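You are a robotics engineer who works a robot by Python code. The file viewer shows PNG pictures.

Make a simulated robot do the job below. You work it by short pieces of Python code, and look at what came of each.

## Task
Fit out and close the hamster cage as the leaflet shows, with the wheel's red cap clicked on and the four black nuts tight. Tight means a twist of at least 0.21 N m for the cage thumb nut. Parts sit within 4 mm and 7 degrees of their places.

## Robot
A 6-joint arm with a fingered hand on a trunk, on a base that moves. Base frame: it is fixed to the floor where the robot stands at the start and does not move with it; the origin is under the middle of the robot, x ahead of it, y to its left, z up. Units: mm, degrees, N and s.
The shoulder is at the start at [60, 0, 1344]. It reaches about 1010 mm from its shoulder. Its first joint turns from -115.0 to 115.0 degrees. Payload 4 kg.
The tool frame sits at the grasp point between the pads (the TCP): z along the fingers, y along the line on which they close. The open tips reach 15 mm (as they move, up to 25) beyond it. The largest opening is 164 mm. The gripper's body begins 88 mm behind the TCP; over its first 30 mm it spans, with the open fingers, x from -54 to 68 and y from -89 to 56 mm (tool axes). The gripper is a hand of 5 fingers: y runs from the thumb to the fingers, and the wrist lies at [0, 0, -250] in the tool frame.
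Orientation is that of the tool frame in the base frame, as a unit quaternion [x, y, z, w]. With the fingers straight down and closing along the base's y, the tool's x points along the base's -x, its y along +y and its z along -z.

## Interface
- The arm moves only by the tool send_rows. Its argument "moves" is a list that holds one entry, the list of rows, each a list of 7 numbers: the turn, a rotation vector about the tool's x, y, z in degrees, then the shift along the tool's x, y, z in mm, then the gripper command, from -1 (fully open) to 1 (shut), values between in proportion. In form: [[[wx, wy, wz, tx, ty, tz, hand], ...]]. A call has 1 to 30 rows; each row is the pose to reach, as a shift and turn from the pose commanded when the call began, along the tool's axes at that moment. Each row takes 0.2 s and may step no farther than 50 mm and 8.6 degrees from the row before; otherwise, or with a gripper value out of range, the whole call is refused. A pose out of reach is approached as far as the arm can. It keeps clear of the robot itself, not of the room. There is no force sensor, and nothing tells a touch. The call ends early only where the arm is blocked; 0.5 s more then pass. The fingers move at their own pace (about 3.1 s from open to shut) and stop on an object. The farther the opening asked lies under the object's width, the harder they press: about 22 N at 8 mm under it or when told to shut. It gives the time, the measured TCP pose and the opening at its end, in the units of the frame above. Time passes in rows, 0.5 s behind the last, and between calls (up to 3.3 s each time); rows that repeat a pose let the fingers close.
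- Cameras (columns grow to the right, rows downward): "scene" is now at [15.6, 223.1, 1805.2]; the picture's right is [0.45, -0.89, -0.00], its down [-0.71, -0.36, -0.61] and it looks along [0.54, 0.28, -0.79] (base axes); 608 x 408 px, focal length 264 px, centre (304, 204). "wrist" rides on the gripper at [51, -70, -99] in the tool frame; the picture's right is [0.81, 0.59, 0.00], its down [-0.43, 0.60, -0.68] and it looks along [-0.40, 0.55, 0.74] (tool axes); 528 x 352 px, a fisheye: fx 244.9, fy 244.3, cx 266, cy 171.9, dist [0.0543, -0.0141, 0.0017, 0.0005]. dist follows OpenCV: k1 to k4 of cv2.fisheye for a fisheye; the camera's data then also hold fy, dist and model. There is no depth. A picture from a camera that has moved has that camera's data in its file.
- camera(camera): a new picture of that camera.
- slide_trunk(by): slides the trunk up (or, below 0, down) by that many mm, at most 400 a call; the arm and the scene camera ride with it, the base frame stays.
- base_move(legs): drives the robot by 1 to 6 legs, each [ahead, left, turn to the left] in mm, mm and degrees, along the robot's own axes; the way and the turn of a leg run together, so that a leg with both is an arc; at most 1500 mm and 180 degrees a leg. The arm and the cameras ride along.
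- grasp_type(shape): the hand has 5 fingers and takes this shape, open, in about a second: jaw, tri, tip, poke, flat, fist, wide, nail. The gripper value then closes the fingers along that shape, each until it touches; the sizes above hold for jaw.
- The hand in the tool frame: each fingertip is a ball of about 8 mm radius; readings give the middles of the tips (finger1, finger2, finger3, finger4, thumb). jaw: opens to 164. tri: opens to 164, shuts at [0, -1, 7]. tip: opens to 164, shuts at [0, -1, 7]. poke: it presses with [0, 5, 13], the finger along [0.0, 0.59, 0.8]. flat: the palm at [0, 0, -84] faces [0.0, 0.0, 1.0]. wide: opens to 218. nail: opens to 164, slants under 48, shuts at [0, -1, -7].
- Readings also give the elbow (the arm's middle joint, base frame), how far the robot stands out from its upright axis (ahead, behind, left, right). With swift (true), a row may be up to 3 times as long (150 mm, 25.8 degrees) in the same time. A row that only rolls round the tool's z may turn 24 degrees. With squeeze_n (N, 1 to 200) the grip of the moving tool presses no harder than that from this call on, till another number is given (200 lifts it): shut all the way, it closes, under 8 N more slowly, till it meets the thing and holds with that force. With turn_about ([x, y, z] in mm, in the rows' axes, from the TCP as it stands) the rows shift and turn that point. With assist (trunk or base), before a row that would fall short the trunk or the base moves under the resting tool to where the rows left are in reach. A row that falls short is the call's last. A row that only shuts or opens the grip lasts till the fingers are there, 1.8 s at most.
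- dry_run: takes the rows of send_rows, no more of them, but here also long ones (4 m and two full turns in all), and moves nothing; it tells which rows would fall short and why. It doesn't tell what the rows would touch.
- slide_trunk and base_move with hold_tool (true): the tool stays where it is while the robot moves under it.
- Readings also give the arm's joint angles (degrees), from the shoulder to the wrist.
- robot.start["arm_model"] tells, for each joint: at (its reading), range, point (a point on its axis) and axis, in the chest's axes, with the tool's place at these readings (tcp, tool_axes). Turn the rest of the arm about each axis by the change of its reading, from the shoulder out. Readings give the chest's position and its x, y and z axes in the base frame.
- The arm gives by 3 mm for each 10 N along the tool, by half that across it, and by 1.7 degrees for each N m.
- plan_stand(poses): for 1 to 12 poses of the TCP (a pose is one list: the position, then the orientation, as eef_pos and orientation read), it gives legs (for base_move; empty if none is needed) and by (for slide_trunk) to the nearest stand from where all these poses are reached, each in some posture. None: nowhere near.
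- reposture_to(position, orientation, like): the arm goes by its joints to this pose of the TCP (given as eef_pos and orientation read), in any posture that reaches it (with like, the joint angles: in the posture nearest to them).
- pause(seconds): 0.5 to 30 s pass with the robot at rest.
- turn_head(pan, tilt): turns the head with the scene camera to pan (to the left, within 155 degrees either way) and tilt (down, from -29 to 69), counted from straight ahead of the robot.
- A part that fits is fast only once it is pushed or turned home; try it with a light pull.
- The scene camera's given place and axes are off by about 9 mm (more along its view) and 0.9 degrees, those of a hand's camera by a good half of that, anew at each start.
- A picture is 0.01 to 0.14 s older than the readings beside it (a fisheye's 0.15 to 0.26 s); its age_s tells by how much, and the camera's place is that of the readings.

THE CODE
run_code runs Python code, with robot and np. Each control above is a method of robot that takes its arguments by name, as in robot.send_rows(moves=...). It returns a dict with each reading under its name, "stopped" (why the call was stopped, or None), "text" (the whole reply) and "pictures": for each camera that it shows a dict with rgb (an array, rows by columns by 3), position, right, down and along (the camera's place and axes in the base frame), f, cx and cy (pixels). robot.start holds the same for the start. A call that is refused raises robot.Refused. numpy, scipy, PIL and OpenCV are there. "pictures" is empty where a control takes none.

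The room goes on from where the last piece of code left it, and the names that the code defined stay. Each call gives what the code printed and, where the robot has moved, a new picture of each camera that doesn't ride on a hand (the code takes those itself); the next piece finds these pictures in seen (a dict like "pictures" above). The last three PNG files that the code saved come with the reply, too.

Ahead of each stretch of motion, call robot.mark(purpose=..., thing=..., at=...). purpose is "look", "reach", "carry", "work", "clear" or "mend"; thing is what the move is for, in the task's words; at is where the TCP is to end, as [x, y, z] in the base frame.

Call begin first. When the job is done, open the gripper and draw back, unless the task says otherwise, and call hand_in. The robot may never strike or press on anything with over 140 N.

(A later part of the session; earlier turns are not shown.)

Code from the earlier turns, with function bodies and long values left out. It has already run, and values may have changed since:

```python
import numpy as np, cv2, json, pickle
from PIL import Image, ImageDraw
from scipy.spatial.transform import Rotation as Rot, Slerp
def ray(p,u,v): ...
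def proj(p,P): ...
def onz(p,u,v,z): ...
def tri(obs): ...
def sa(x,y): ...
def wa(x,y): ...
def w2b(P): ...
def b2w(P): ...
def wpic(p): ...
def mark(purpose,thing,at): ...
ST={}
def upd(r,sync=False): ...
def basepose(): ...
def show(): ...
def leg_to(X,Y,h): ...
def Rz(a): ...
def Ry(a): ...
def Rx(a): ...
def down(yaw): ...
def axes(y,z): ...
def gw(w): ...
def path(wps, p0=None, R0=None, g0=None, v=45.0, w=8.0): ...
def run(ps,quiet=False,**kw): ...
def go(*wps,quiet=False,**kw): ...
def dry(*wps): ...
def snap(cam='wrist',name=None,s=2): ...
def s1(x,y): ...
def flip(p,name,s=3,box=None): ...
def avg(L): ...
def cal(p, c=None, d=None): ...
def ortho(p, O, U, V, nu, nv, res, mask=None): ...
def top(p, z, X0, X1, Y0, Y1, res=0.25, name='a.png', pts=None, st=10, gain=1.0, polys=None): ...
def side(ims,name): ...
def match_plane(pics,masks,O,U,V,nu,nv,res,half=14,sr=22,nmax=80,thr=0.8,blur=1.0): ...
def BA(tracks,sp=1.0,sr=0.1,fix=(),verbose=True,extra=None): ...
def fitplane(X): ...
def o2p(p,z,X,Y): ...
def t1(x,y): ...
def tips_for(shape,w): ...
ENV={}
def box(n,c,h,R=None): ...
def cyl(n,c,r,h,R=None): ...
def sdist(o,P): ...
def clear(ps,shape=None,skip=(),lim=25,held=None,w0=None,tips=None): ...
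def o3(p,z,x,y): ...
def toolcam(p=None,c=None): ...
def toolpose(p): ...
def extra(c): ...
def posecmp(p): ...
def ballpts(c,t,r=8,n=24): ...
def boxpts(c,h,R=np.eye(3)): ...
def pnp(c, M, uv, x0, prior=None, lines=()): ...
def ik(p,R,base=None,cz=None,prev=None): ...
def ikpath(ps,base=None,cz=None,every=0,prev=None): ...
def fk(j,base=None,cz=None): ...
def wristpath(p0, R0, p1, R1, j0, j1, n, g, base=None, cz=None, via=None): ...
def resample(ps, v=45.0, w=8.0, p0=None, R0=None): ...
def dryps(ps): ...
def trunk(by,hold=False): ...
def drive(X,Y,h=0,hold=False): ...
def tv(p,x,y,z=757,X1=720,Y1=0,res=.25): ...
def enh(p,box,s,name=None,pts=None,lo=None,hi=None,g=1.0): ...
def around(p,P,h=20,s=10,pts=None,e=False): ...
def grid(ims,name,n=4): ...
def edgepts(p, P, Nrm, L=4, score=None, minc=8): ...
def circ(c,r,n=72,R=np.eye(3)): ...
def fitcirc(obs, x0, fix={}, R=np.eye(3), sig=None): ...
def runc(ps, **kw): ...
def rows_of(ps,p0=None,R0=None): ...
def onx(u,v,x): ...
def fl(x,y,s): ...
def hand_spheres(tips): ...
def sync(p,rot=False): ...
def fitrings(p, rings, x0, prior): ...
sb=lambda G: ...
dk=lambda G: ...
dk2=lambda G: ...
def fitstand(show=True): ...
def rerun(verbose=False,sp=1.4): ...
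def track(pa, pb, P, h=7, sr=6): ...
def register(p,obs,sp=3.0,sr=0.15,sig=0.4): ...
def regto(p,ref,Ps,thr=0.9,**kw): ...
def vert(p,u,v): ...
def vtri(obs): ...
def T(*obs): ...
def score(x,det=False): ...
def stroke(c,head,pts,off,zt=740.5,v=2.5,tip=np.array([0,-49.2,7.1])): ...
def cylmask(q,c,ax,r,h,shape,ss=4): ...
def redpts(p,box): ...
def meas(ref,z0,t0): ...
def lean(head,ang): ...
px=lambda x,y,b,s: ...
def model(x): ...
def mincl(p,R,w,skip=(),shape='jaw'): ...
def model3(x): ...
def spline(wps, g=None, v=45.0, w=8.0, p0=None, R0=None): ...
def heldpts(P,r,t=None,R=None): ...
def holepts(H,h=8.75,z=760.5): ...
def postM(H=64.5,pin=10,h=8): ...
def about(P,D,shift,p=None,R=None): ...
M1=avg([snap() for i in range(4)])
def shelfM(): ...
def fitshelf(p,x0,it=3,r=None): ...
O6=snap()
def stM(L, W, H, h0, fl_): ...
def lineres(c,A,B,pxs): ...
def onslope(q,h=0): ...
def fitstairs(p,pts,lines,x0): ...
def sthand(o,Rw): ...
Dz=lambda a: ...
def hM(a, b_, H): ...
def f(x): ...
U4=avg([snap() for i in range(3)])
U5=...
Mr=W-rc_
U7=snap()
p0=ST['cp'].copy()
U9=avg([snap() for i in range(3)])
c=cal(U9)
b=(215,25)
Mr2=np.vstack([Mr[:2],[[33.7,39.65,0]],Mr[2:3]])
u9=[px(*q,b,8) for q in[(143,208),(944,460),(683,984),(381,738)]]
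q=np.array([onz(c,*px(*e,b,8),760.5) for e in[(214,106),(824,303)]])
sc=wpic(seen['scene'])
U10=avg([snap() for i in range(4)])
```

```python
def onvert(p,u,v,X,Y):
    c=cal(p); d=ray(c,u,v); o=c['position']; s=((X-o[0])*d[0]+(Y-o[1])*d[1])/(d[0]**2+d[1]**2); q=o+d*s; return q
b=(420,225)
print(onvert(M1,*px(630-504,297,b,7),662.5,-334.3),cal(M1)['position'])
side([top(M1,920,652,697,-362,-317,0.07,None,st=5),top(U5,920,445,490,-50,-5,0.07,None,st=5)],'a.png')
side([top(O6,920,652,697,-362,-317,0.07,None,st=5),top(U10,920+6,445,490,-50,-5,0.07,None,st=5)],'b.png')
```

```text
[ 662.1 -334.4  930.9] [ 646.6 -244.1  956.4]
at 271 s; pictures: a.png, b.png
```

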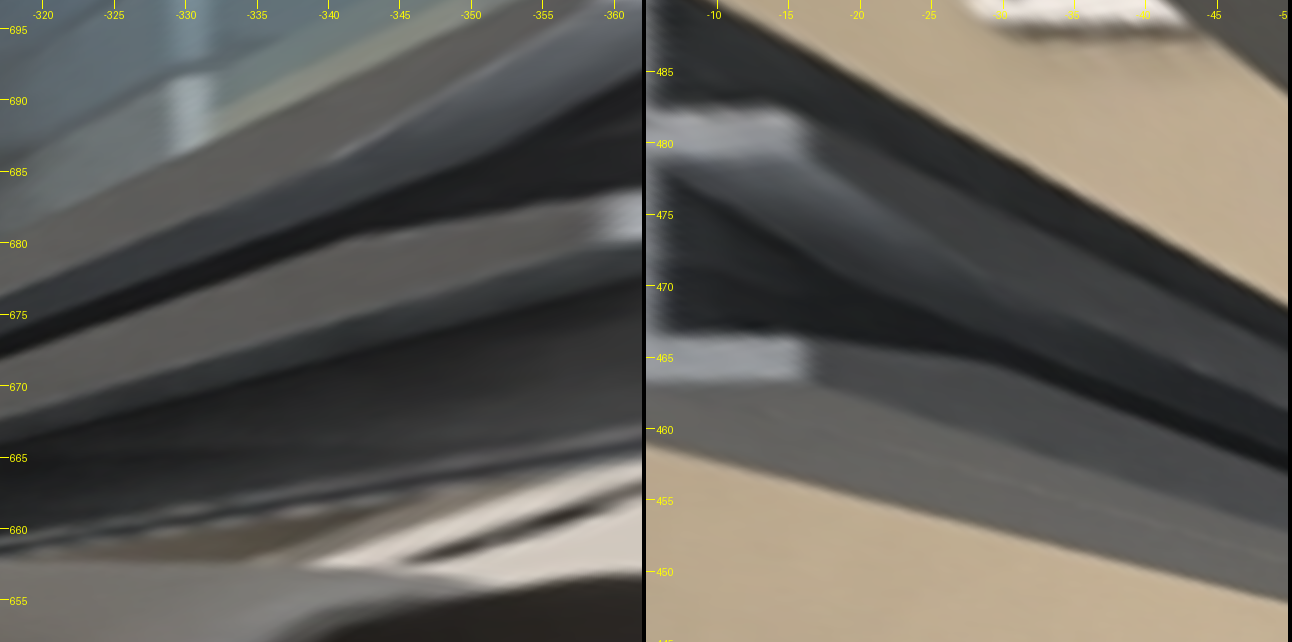

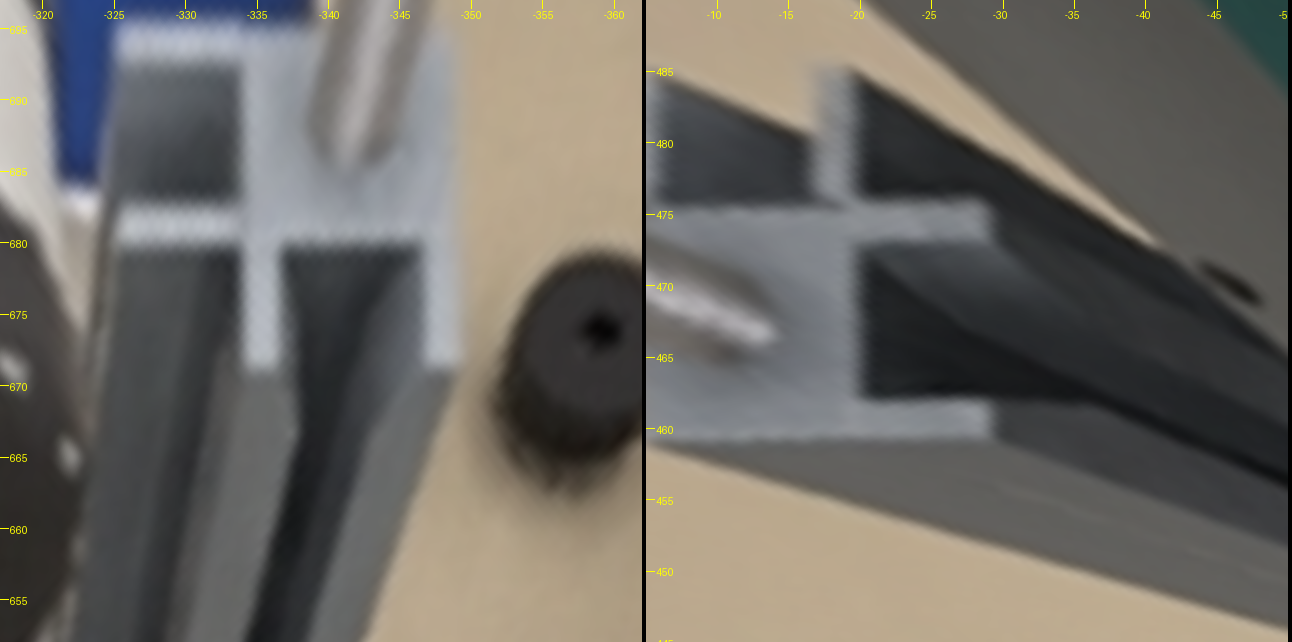

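```python
tc=toolcam(); ims=[]
for yaw in(0,72,144,-144,-72,180):
    R=down(yaw); im=Image.fromarray(U4['rgb']).resize((792,528)); d=ImageDraw.Draw(im)
    for L,col in((148.5,(255,0,0)),(99,(0,255,255))):
        C=np.array([[2,-L,5],[2,L,5],[2,L,-165],[2,-L,-165],[2,-L,5]]); P=np.vstack([np.linspace(C[i],C[i+1],40) for i in range(4)])
        q=(proj(tc,P@R)+.5)*1.5; d.line([tuple(x) for x in q],fill=col,width=2)
        for x in (proj(tc,C[2:4]@R)+.5)*1.5: d.ellipse([x[0]-5,x[1]-5,x[0]+5,x[1]+5],outline=(255,255,0),width=2)
    d.text((5,5),str(yaw),fill=(255,255,0)); ims.append(im.rotate(180).resize((660,440)))
grid(ims,'a.png',2)
```

```text
at 271 s; pictures: a.png
```

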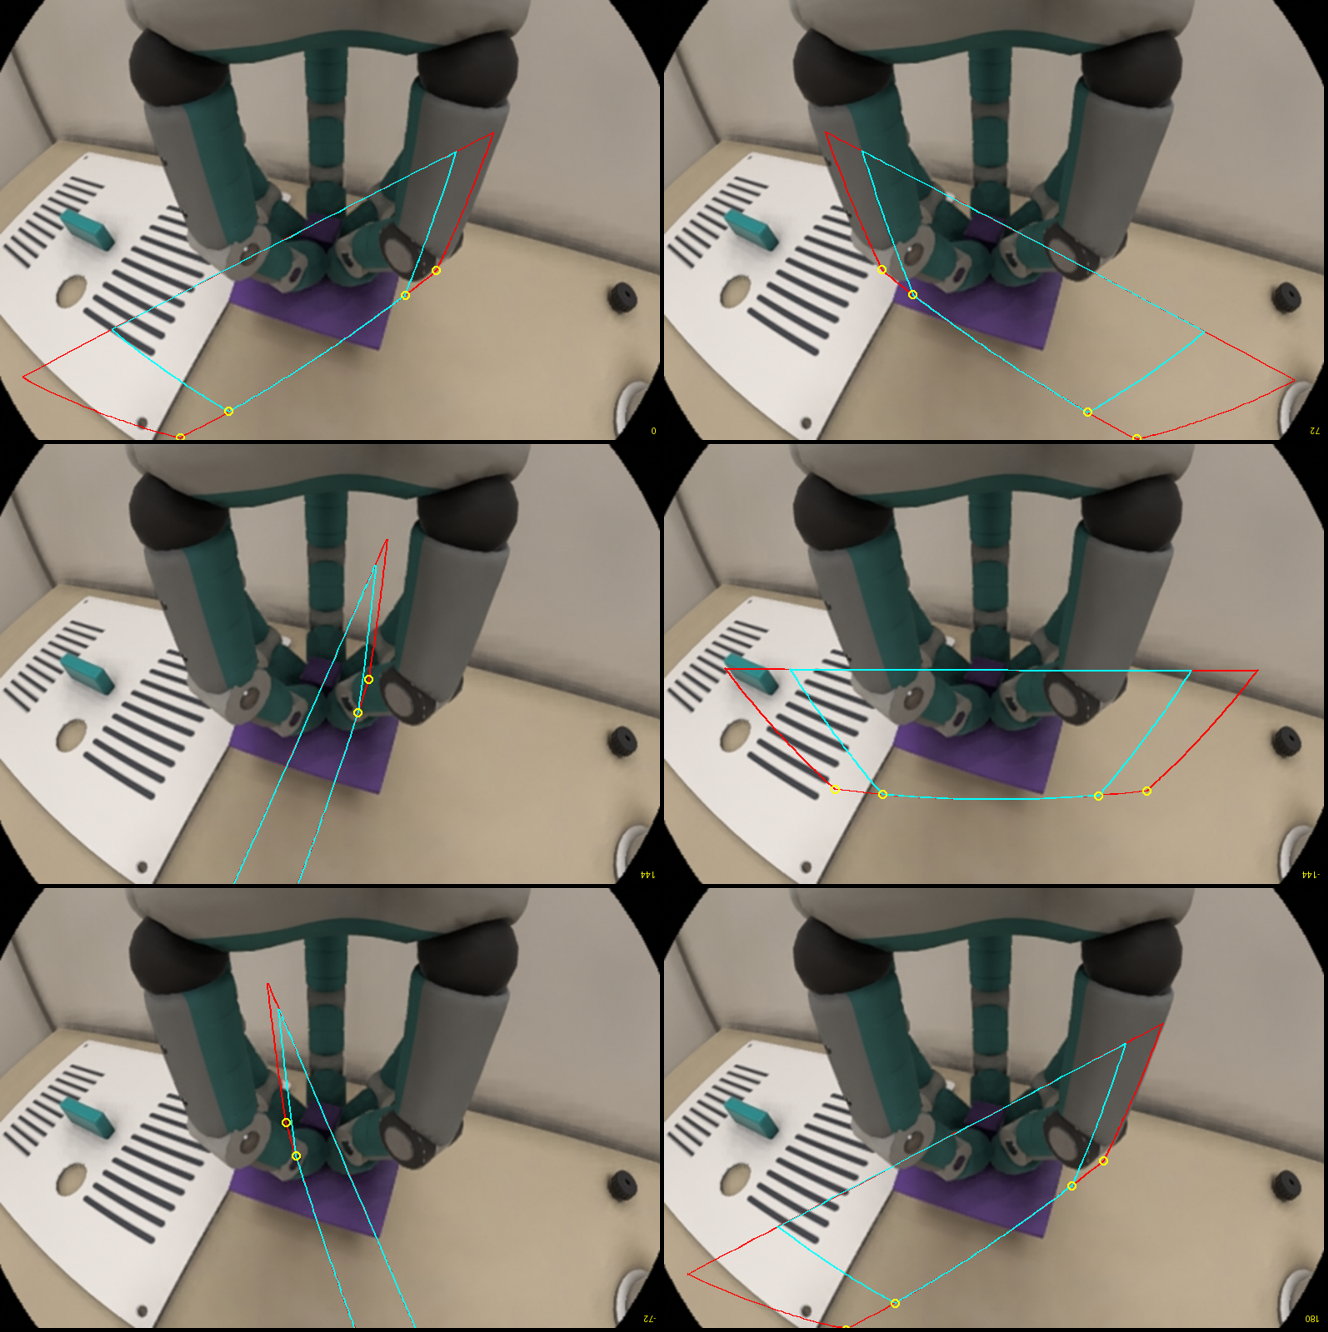

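```python
for k in('pFL','pFL2','pFR','pFR2','pBL','pBR','pBR2'): ENV.pop(k,None)
CC={'FL':np.array([462.4,-28.3]),'FR':np.array([464,-342.]),'BR':np.array([678.4,-341.]),'BL':np.array([676.8,-27.3])}
for k,c_ in CC.items():
    sx=1 if k[0]=='F' else -1; sy=-1 if k[1]=='L' else 1
    box('p'+k,[c_[0]+4*sx,c_[1],845.5],[11,7,85]); box('p'+k+'2',[c_[0],c_[1]+4*sy,845.5],[7,11,85]); cyl('s'+k,[*c_,941],3.2,10.5)
box('roof',[514.5,-90,820],[34,40,11]); box('knob',[514.5,-90,840],[8,8,9])
mark('reach','short panel',[820,-598,909])
ps=spline([([535,-120,965],down(35),gw(44)),([640,-270,1050],down(-20)),([780,-420,1075],down(-100)),([850,-462,1060],down(-144))],v=44,w=8.4)
clear(ps); ikpath(ps)
runc(ps); drive(150,-472,0)
V1=avg([snap() for i in range(3)]); posecmp(V1); flip(V1,'a.png',2.5)
```

```text
rows 24 clear: [('wall', (15.8, 'cam', 23))]
margin [ 73.7  30.7  14.8 162.7  20.2  39.2] max step [4.3 4.6 4.  1.  4.5 7.9] last [ 11.5  42.7  76.6   0.   60.8 132.8]
t 276.4 p [ 849.7 -461.5 1060.1] cmd [ 850. -462. 1060.] rot err [ 0.2 -0.  -0.1] w 45.0 J [11.8, 43.1, 0.0, 75.5, 0.1, 61.4, 132.5] base [ 163.9 -337.8    0.3] chest z 1238.0 stopped None
t 278.1 p [ 837.2 -599.5 1059.6] cmd [ 837.2 -599.5 1059.6] rot err [0. 0. 0.] w 45.0 J [11.8, 43.0, 0.0, 75.5, -0.1, 61.4, 132.6] base [ 143.1 -466.8    0.1] chest z 1239.0 stopped None
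wrist pic 319
wrist pic 320
wrist pic 321
319 true [ 835.7 -600.4 1059.7] -cmd [-1.5 -0.9  0.1] -read [-1.5 -0.9  0.1] rot-cmd [-0.1  0.  -0.1]
at 278 s; pictures: scene, a.png
```

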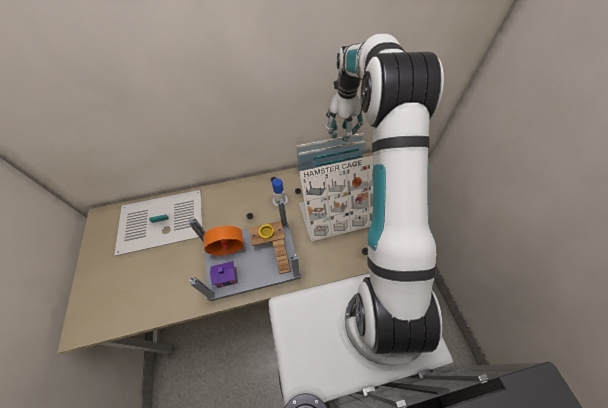

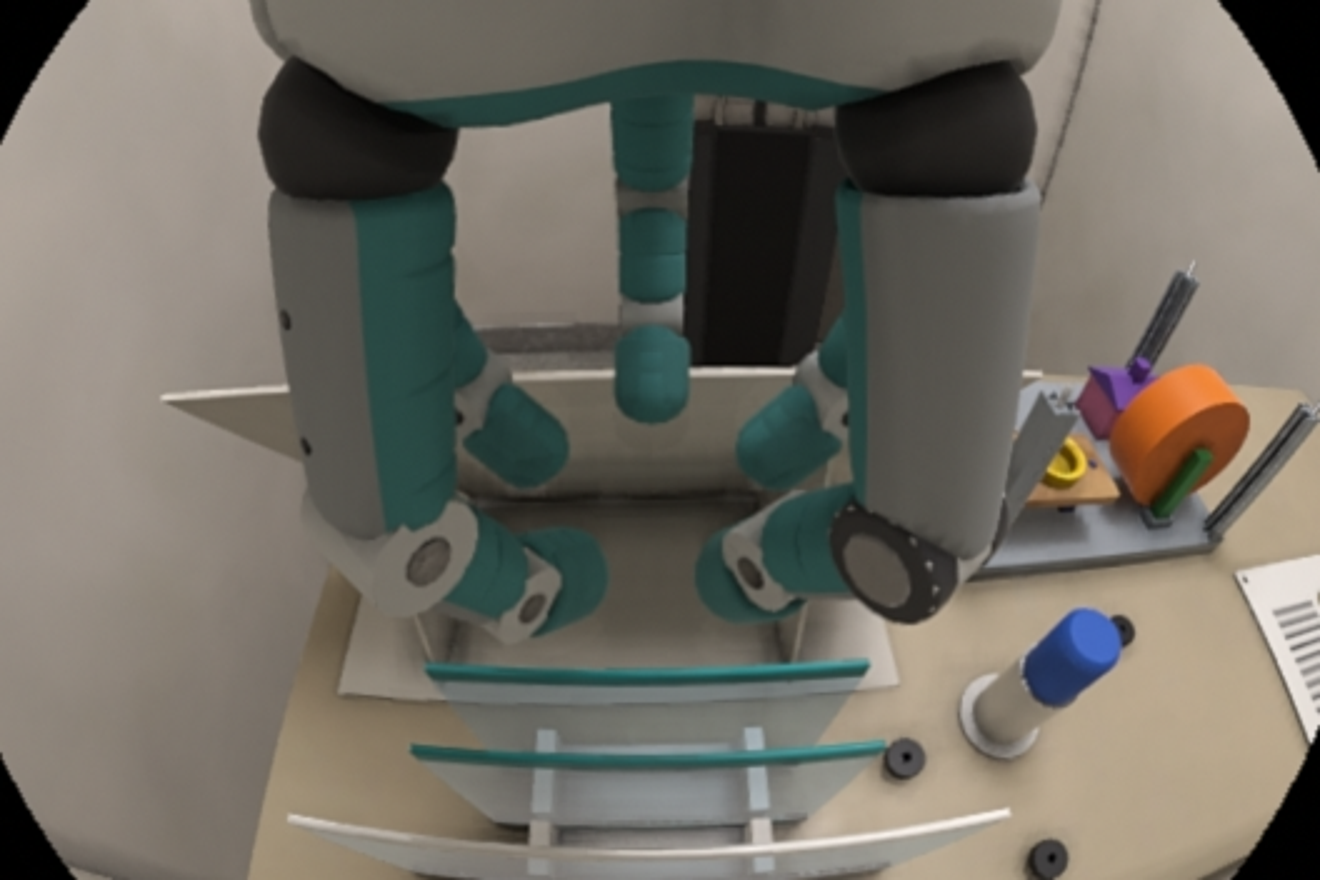

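```python
top(V1,913,810,920,-760,-440,0.22,'a.png',st=10);
c=cal(V1)
print('leaflet top',[onz(c,*fl(x,y,2.5),1003).round(1) for x,y in((163,398),(560,372),(740,369),(1041,373))])
```

```text
leaflet top [array([ 743.3, -840.2, 1003. ]), array([ 735.7, -638.4, 1003. ]), array([ 734.4, -564.8, 1003. ]), array([ 732.1, -420.8, 1003. ])]
at 278 s; pictures: a.png
```

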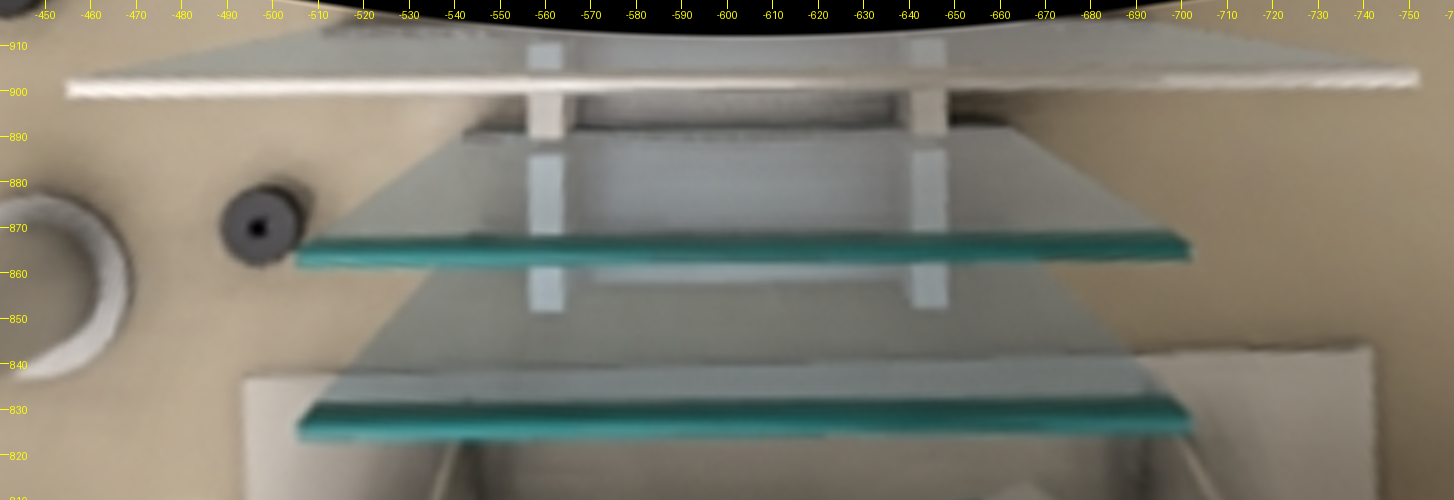

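```python
box('S2',[825.4,-604,828],[2,98.7,85],Rz(.5)); box('S1',[863.5,-603.5,828],[2,98.7,85],Rz(.5)); box('L2',[901.5,-603.7,828],[2,148.8,85],Rz(.5))
Rg=down(-143.5); pg=np.array([818.2,-604,910])+[1.2,0.8,0]
ps=spline([([836,-602,995],Rg),([823,-603,948],None),(pg+[0,0,18],None),(pg,None)],v=34); ps+=[ps[-1]]*2
clear(ps); runc(ps)
V2=avg([snap() for i in range(3)]); posecmp(V2); flip(V2,'a.png',2.5); t,R=toolpose(V2)
top(V2,913,805,850,-720,-490,0.17,'b.png',st=10,pts=[t]);
```

```text
rows 7 clear: [('S1', (2.1, 'f1t', 4)), ('S2', (4.0, 'f2t', 4)), ('leaflet', (9.3, 'f3p', 3))]
t 279.6 p [ 818.7 -604.7  909.4] cmd [ 819.4 -603.2  910. ] rot err [-0.2  0.   0.1] w 45.0 J [12.5, 54.0, 0.0, 80.1, -0.3, 45.8, 131.1] base [ 143.1 -466.8    0.1] chest z 1239.0 stopped None
wrist pic 322
wrist pic 323
wrist pic 324
322 true [ 817.  -605.2  909.6] -cmd [-2.4 -2.  -0.4] -read [-1.8 -0.4  0.2] rot-cmd [-0.2  0.1  0.2]
at 280 s; pictures: scene, a.png, b.png
```

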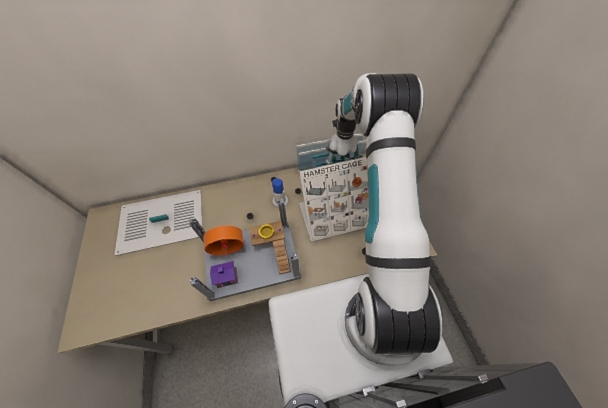

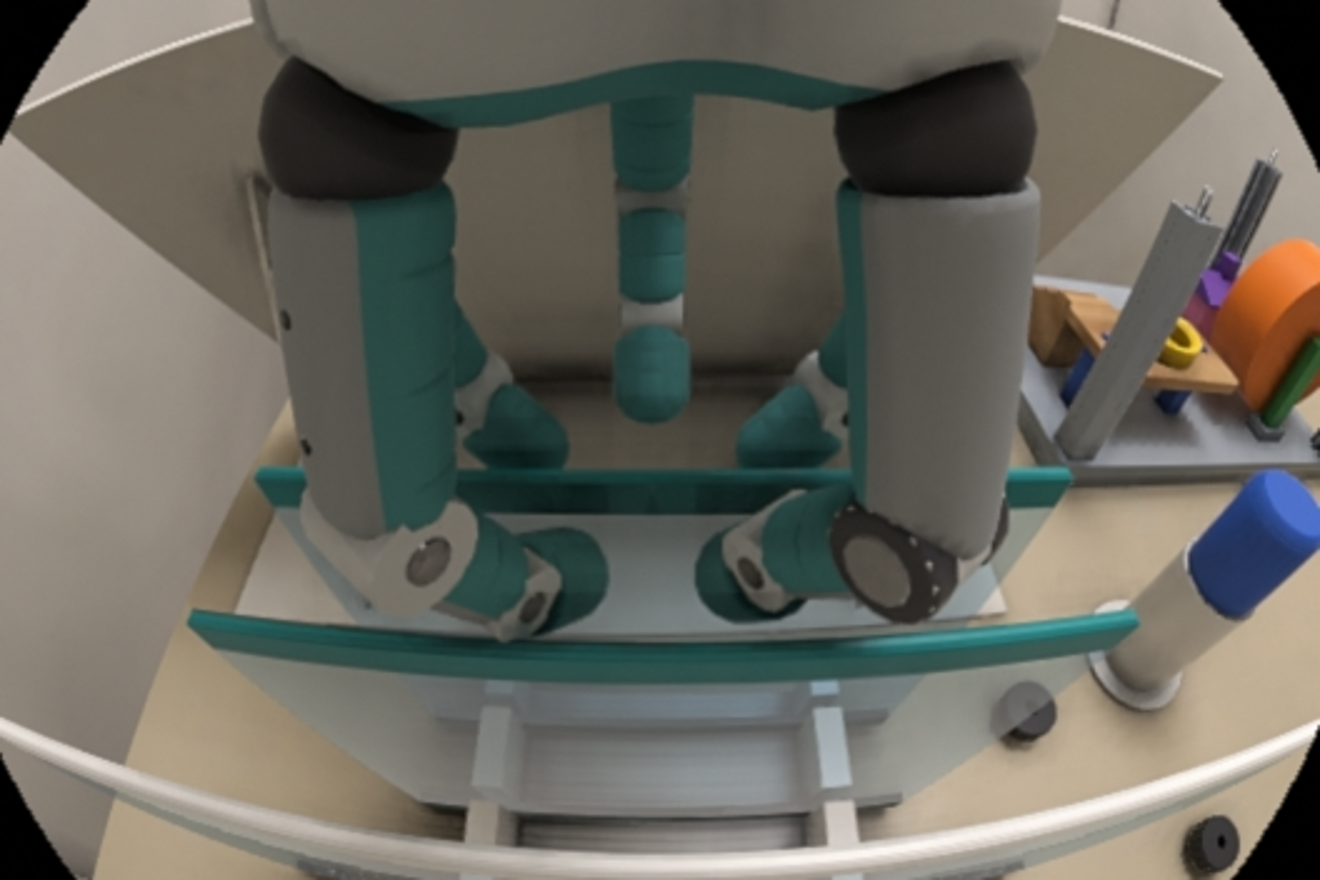

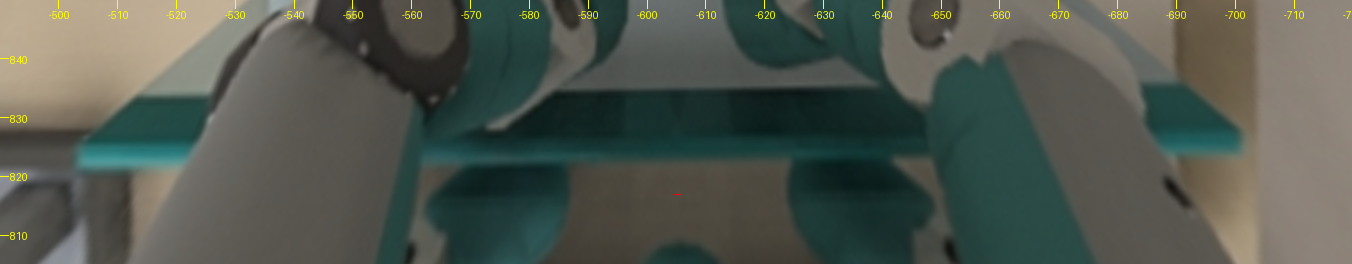

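```python
p0=ST['cp'].copy()
go({'p':p0+[5.8,3,0],'R':down(-143.3),'g':gw(38),'hold':1},{'g':1.0},{'hold':2},squeeze_n=12); print(ST['r']['fingertips'])
V3=avg([snap() for i in range(2)]); posecmp(V3); flip(V3,'a.png',2.5)
```

```text
t 283.0 p [ 823.  -600.   911.2] cmd [ 825.2 -600.2  910. ] rot err [-0.2  0.  -0.1] w 9.2 J [12.0, 54.6, 0.0, 78.9, -0.3, 46.5, 131.5] base [ 143.1 -466.8    0.1] chest z 1238.9 stopped None
[[12.1, -5.2, 6.1], [6.6, 9.1, 7.8], [-2.4, 2.7, 9.3], [-10.4, -4.5, 8.7], [-0.2, -14.0, 4.8]]
wrist pic 325
wrist pic 326
325 true [ 822.1 -601.7  911. ] -cmd [-3.1 -1.5  1. ] -read [-0.8 -1.6 -0.2] rot-cmd [-0.3  0.1 -0. ]
at 283 s; pictures: scene, a.png
```

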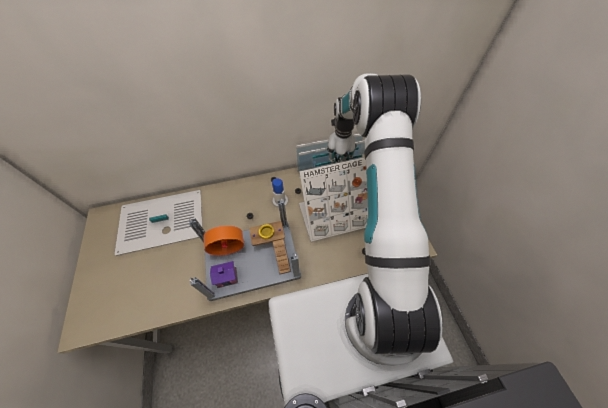

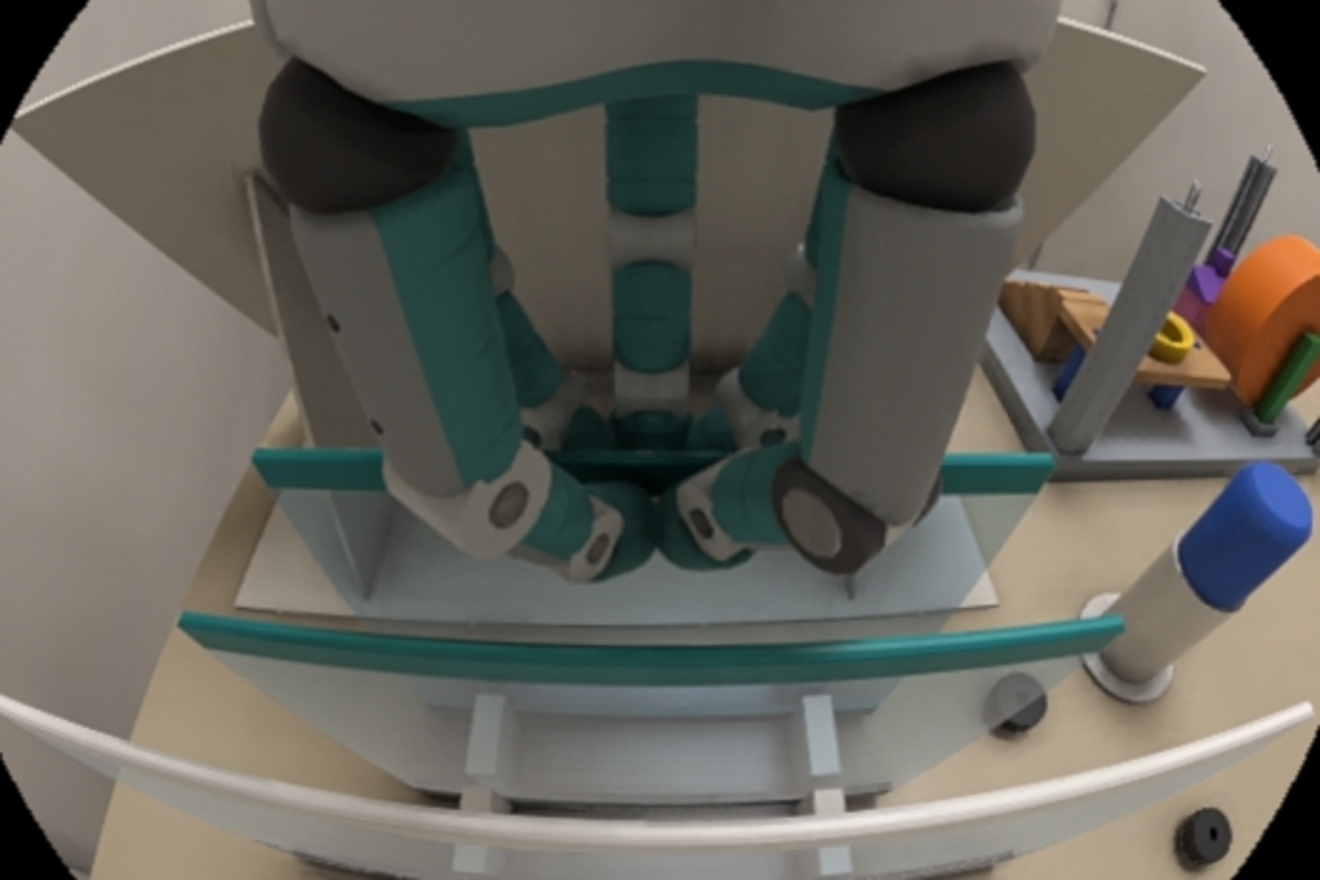

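```python
mark('carry','short panel',[570,-28,927])
p0=ST['cp'].copy()
go({'p':p0+[1,0,10]},{'p':p0+[2,0,75],'v':22},{'p':p0+[2,0,85],'hold':1}); print(ST['r']['fingertips'])
V4=avg([snap() for i in range(3)]); posecmp(V4); flip(V4,'a.png',2.5)
```

```text
t 285.0 p [ 823.5 -600.3  995.3] cmd [ 827.2 -600.2  995. ] rot err [-0.2  0.  -0.1] w 9.1 J [12.0, 46.3, 0.0, 79.9, -0.3, 53.7, 131.5] base [ 143.1 -466.8    0.1] chest z 1238.9 stopped None
[[12.1, -5.2, 6.1], [6.6, 9.1, 7.8], [-2.4, 2.7, 9.3], [-9.8, -2.7, 9.2], [-0.2, -14.0, 4.8]]
wrist pic 327
wrist pic 328
wrist pic 329
327 true [ 824.5 -601.1  996. ] -cmd [-2.7 -0.9  1. ] -read [ 1.  -0.8  0.7] rot-cmd [-0.3 -0.1 -0.1]
at 285 s; pictures: scene, a.png
```

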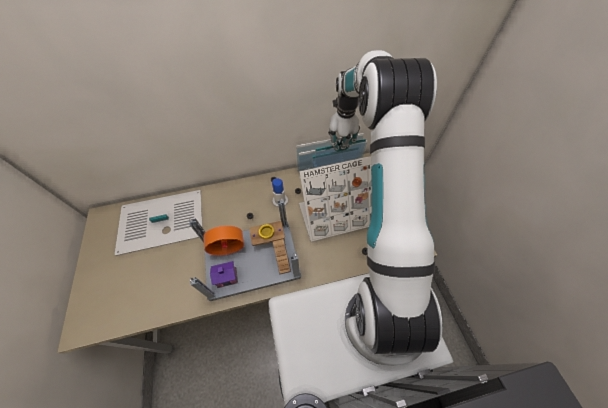

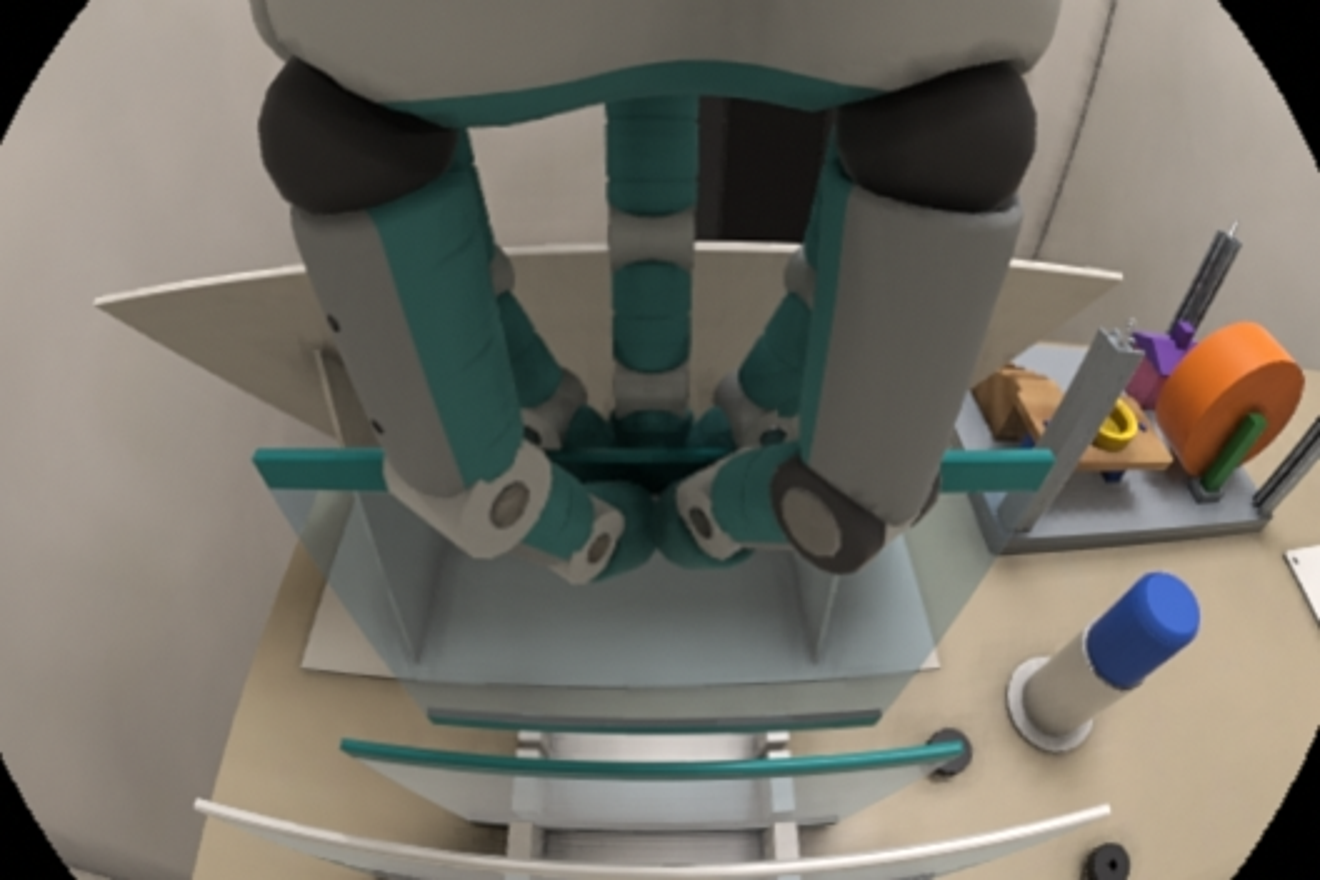

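```python
def corners(p,uvs,h=14,s=12,name='a.png',pts=None,n=4):
    ims=[];bs=[]
    for u,v in uvs:
        b=(int(np.clip(round(u)-h,0,528-2*h)),int(np.clip(round(v)-h,0,352-2*h))); bs.append(b)
        ims.append(enh(p,(b[0],b[1],b[0]+2*h,b[1]+2*h),s,pts=pts))
    grid(ims,name,n); W=2*h*s+4
    return lambda x,y:(lambda k:(bs[k][0]+(x%W)/s-.5,bs[k][1]+(y%W)/s-.5))(int(x//W)+n*int(y//W))
cv=corners(V4,[fl(*q,2.5) for q in[(256,458),(1052,458),(433,720),(880,718)]])
```

```text
at 285 s; pictures: a.png
```

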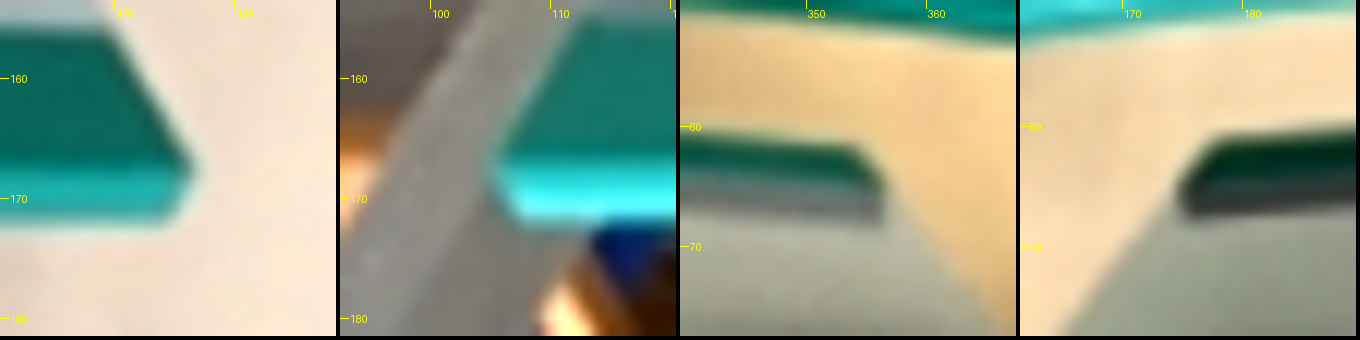

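```python
def panelM(L,H=170.,t=2.): return np.array([[t,-L/2,H],[t,L/2,H],[t,-L/2,0],[t,L/2,0]])  # origin: bottom centre; x: toward the camera side
uvp=[cv(*q) for q in[(199,166),(490,165),(857,146),(1214,137)]]
for H in(168,170,172):
    Rk,tk=pnp(cal(V4),panelM(197.5,H),uvp,[0,0,0,826,-601,828.]); print(H,'top',tk+Rk@[0,0,H])
```

```text
pose [  -0.13   -3.25    0.65  836.46 -601.56  832.46] +- [0.23 0.17 0.24 0.43 0.29 0.3 ] res [ 0.1  0.1  0.  -0.1 -0.1 -0.1 -0.   0.1]
168 top [ 826.9 -601.2 1000.2]
pose [  -0.13   -3.02    0.65  835.97 -601.57  830.58] +- [0.23 0.17 0.24 0.44 0.29 0.3 ] res [ 0.2  0.2 -0.1 -0.  -0.7 -0.3  0.5  0. ]
170 top [ 827.  -601.2 1000.3]
pose [  -0.14   -2.8     0.66  835.47 -601.58  828.69] +- [0.23 0.17 0.24 0.44 0.3  0.3 ] res [ 0.3  0.3 -0.2  0.  -1.2 -0.4  1.1 -0.1]
172 top [ 827.1 -601.2 1000.5]
at 285 s; pictures: none, as the robot has not moved
```

```python
PH=168.
def fitpanel(p,L,uvp,x0):
    Rk,tk=pnp(cal(p),panelM(L,PH),uvp,x0); t,R=toolpose(p); return Rk,tk,R.T@(tk-t),R.T@Rk
Rk,tk,p_t,p_R=fitpanel(V4,197.5,uvp,[0,0,0,826,-601,828.])
def panelheld(L): return np.array([[*(p_t+p_R@[0,y,z]),3] for y in np.linspace(-L/2+3,L/2-3,13) for z in np.linspace(3,PH-3,8)])
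def phand(o,Rw): Rh=Rw@p_R.T; return np.array(o,float)-Rh@p_t,Rh
del ENV['S2']; tp=np.array(ST['r']['fingertips'])
cL=(CC['FL']+CC['BL'])/2
ph,Rh=phand([*cL,959],Rz(90.27)); ph=ph+[2,1,0]; R0=ST['cR']
ps=spline([([828,-590,1050],None),([826,-500,1105],None),([805,-360,1140],Rz(12)@R0),([700,-170,1150],Rz(55)@R0),([595,-50,1145],Rh),(ph+[0,0,5],Rh)],v=42)
ps+=[(ph,Rh,1.0)]*2
best=clear(ps,held=panelheld(197.5),tips=tp,lim=35); ikpath(ps)
```

```text
pose [  -0.13   -3.25    0.65  836.46 -601.56  832.46] +- [0.23 0.17 0.24 0.43 0.29 0.3 ] res [ 0.1  0.1  0.  -0.1 -0.1 -0.1 -0.   0.1]
rows 20 clear: [('sBL', (9.2, 'held', 18)), ('sFL', (11.7, 'held', 18)), ('S1', (18.4, 'held', 1)), ('pFL', (28.5, 'held', 19)), ('pBL', (28.5, 'held', 19)), ('pBL2', (28.6, 'held', 19)), ('pFL2', (29.2, 'held', 19))]
margin [ 61.4  45.3  58.5 161.6  14.1  30.8] max step [4.  3.2 1.8 0.6 3.  4.3] last [-50.6  29.5  88.5  -2.4  64.5 105.6]
at 285 s; pictures: none, as the robot has not moved
```

```python
runc(ps); print(ST['r']['fingertips'])
V5=avg([snap() for i in range(4)]); posecmp(V5); flip(V5,'a.png',2.5)
def panelpx(p,L): t,R=toolpose(p); return proj(cal(p),panelM(L,PH)@(R@p_R).T+t+R@p_t)
cv=corners(V5,panelpx(V5,197.5),name='b.png',h=22,s=12,n=2)
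```

```text
t 290.0 p [ 571.1  -29.7 1122.2] cmd [ 571.4  -29.5 1123. ] rot err [-0.2 -0.2  0. ] w 9.1 J [-51.0, 28.6, 0.0, 89.4, -2.4, 64.1, 105.9] base [ 143.1 -466.8    0.1] chest z 1238.6 stopped None
[[12.1, -5.2, 6.1], [6.6, 9.1, 7.8], [-2.4, 2.7, 9.3], [-9.2, -3.2, 7.4], [-0.2, -14.0, 4.8]]
wrist pic 330
wrist pic 331
wrist pic 332
wrist pic 333
330 true [ 572.2  -30.6 1123.5] -cmd [ 0.7 -1.2  0.5] -read [ 1.1 -0.9  1.3] rot-cmd [-0.  -0.2 -0. ]
at 290 s; pictures: scene, a.png, b.png
```

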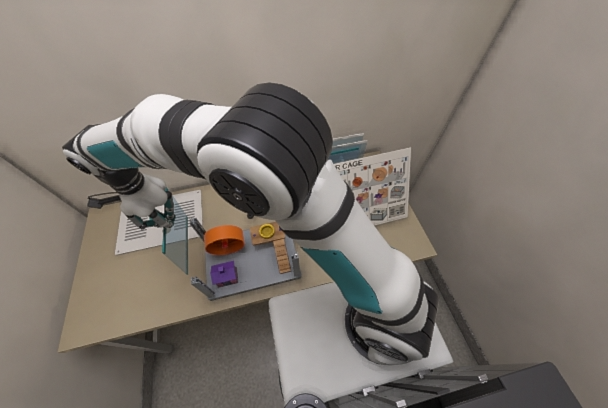

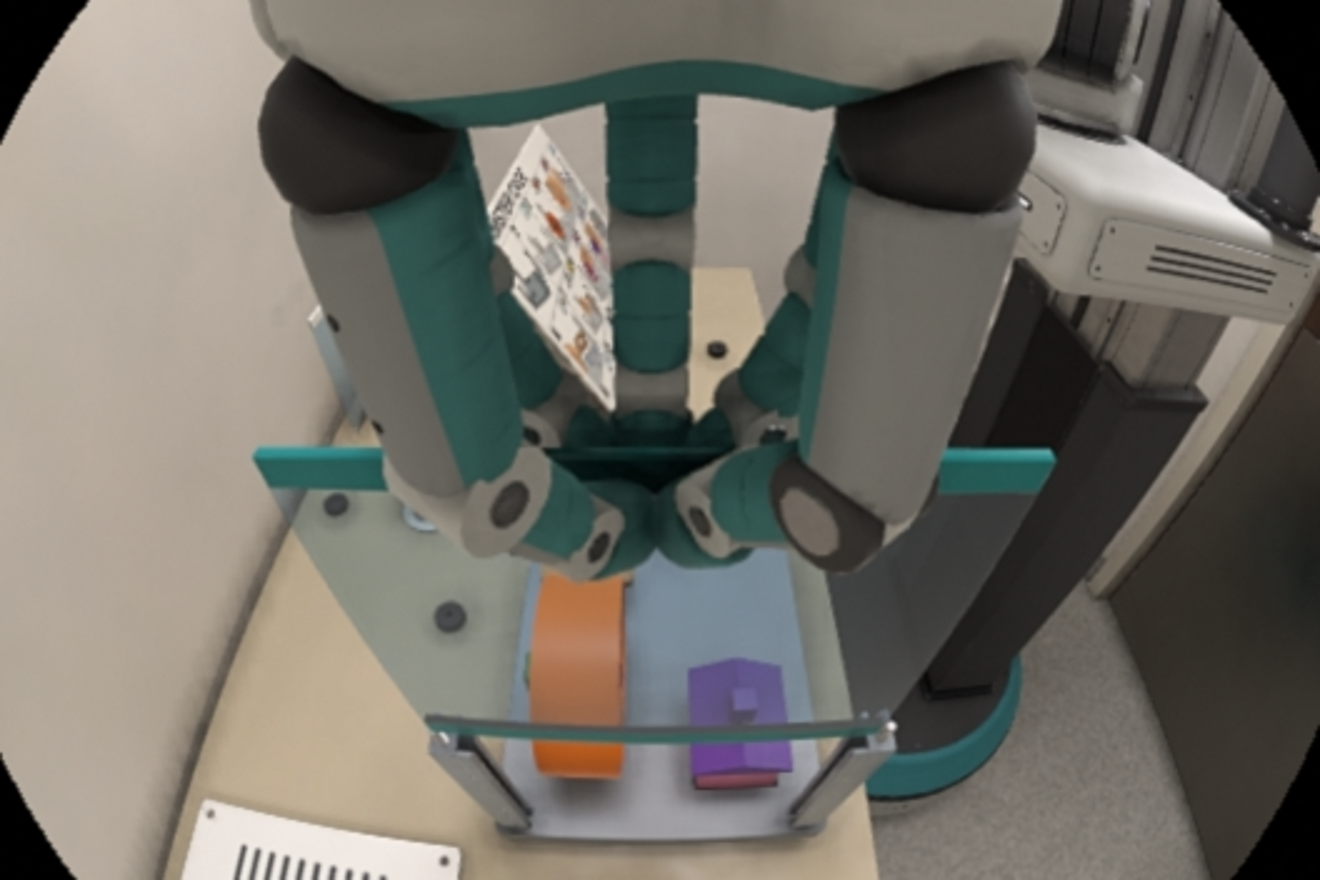

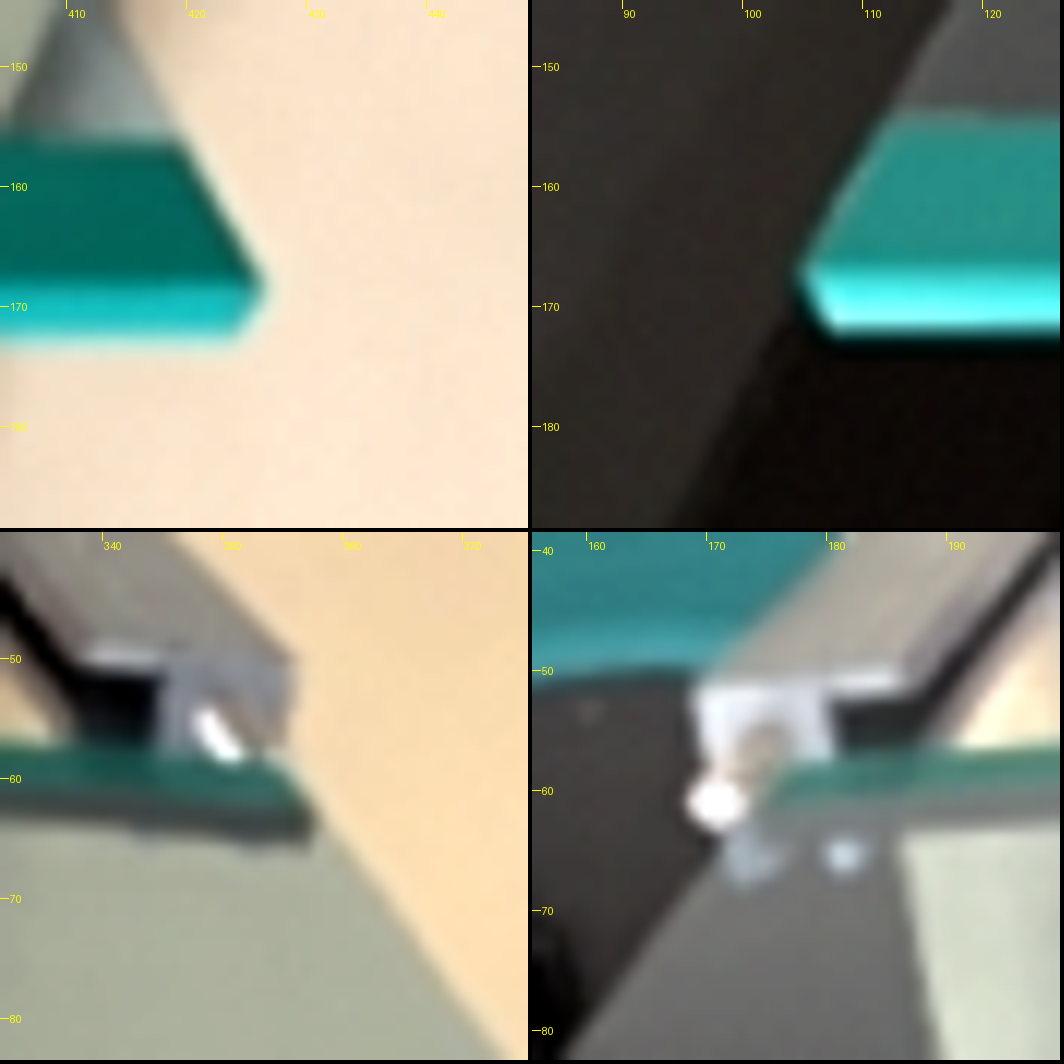

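```python
uvp=[cv(*q) for q in[(268,286),(798,268),(283,765),(790,762)]]
Rk,tk,p_t,p_R=fitpanel(V5,197.5,uvp,[0,0,90,570,-28,958.]); print(np.degrees(Rot.from_matrix(Rk@Rz(-90)).as_rotvec()))
c=cal(V5)
for n,q in(('BL outer',(298,652)),('BL lip',(82,644)),('BL end',(161,673)),('FL outer',(692,687)),('FL lip',(900,669)),('FL end',(830,703))): print(n,onz(c,*cv(*q),930.5))
side([top(V5,930.5,445,490,-50,-5,0.08,None,st=5),top(V5,930.5,650,695,-50,-5,0.08,None,st=5)],'a.png')
```

```text
pose [  0.8   -1.26  90.06 572.97 -24.21 959.69] +- [0.22 0.22 0.25 0.29 0.43 0.29] res [ 0.   0.  -0.  -0.  -0.1 -0.1  0.1  0. ]
[ 1.3 -0.3  0.1]
BL outer [682.7 -19.8 930.5]
BL lip [659.8 -21.3 930.5]
BL end [668.5 -23.6 930.5]
FL outer [454.4 -22.8 930.5]
FL lip [476.8 -23.  930.5]
FL end [468.9 -26.  930.5]
at 290 s; pictures: a.png
```

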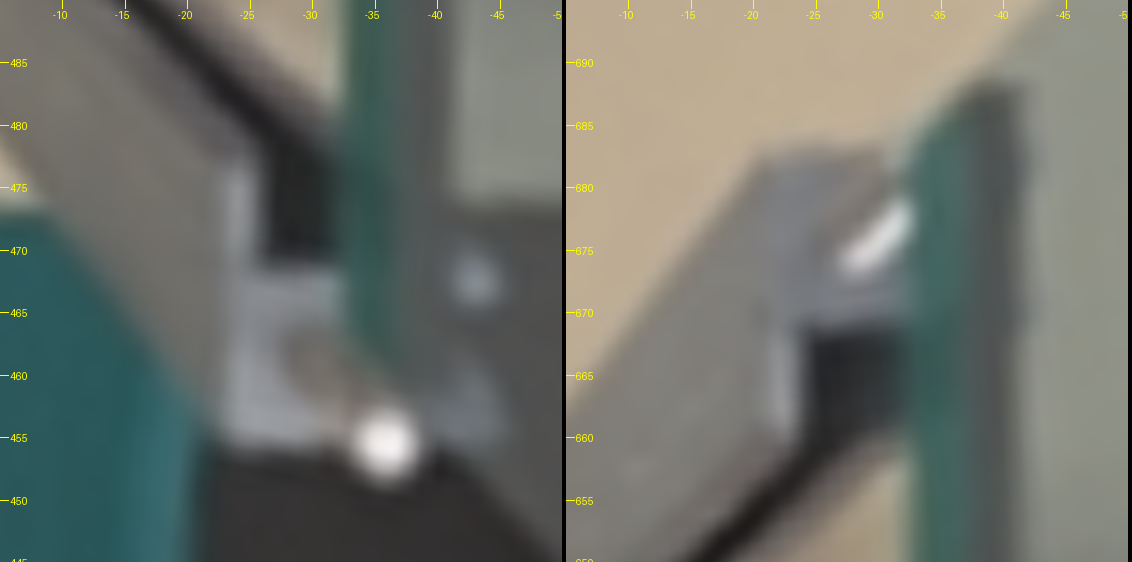

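```python
t,R=toolpose(V5)
p1,R1=about(ST['cp']+(tk-t),Rz(0.5)@Rx(-1.3)@Ry(0.3),[-4.3,-5.3,-2])
go({'p':p1,'R':R1,'n':2},{'p':p1+[0,0,-21],'v':8,'hold':2})
V6=avg([snap() for i in range(4)]); posecmp(V6)
cv=corners(V6,panelpx(V6,197.5),name='b.png',h=18,s=14,n=2)
```

```text
t 291.6 p [ 566.8  -30.2 1099.4] cmd [ 568.   -31.  1100.1] rot err [ 0. -0. -0.] w 9.1 J [-51.5, 30.5, 0.0, 90.3, -3.0, 62.7, 106.2] base [ 143.1 -466.8    0.1] chest z 1238.6 stopped None
wrist pic 334
wrist pic 335
wrist pic 336
wrist pic 337
334 true [ 567.6  -31.  1100.1] -cmd [-0.5  0.  -0. ] -read [ 0.8 -0.8  0.7] rot-cmd [ 0.1  0.  -0.1]
at 292 s; pictures: scene, b.png
```

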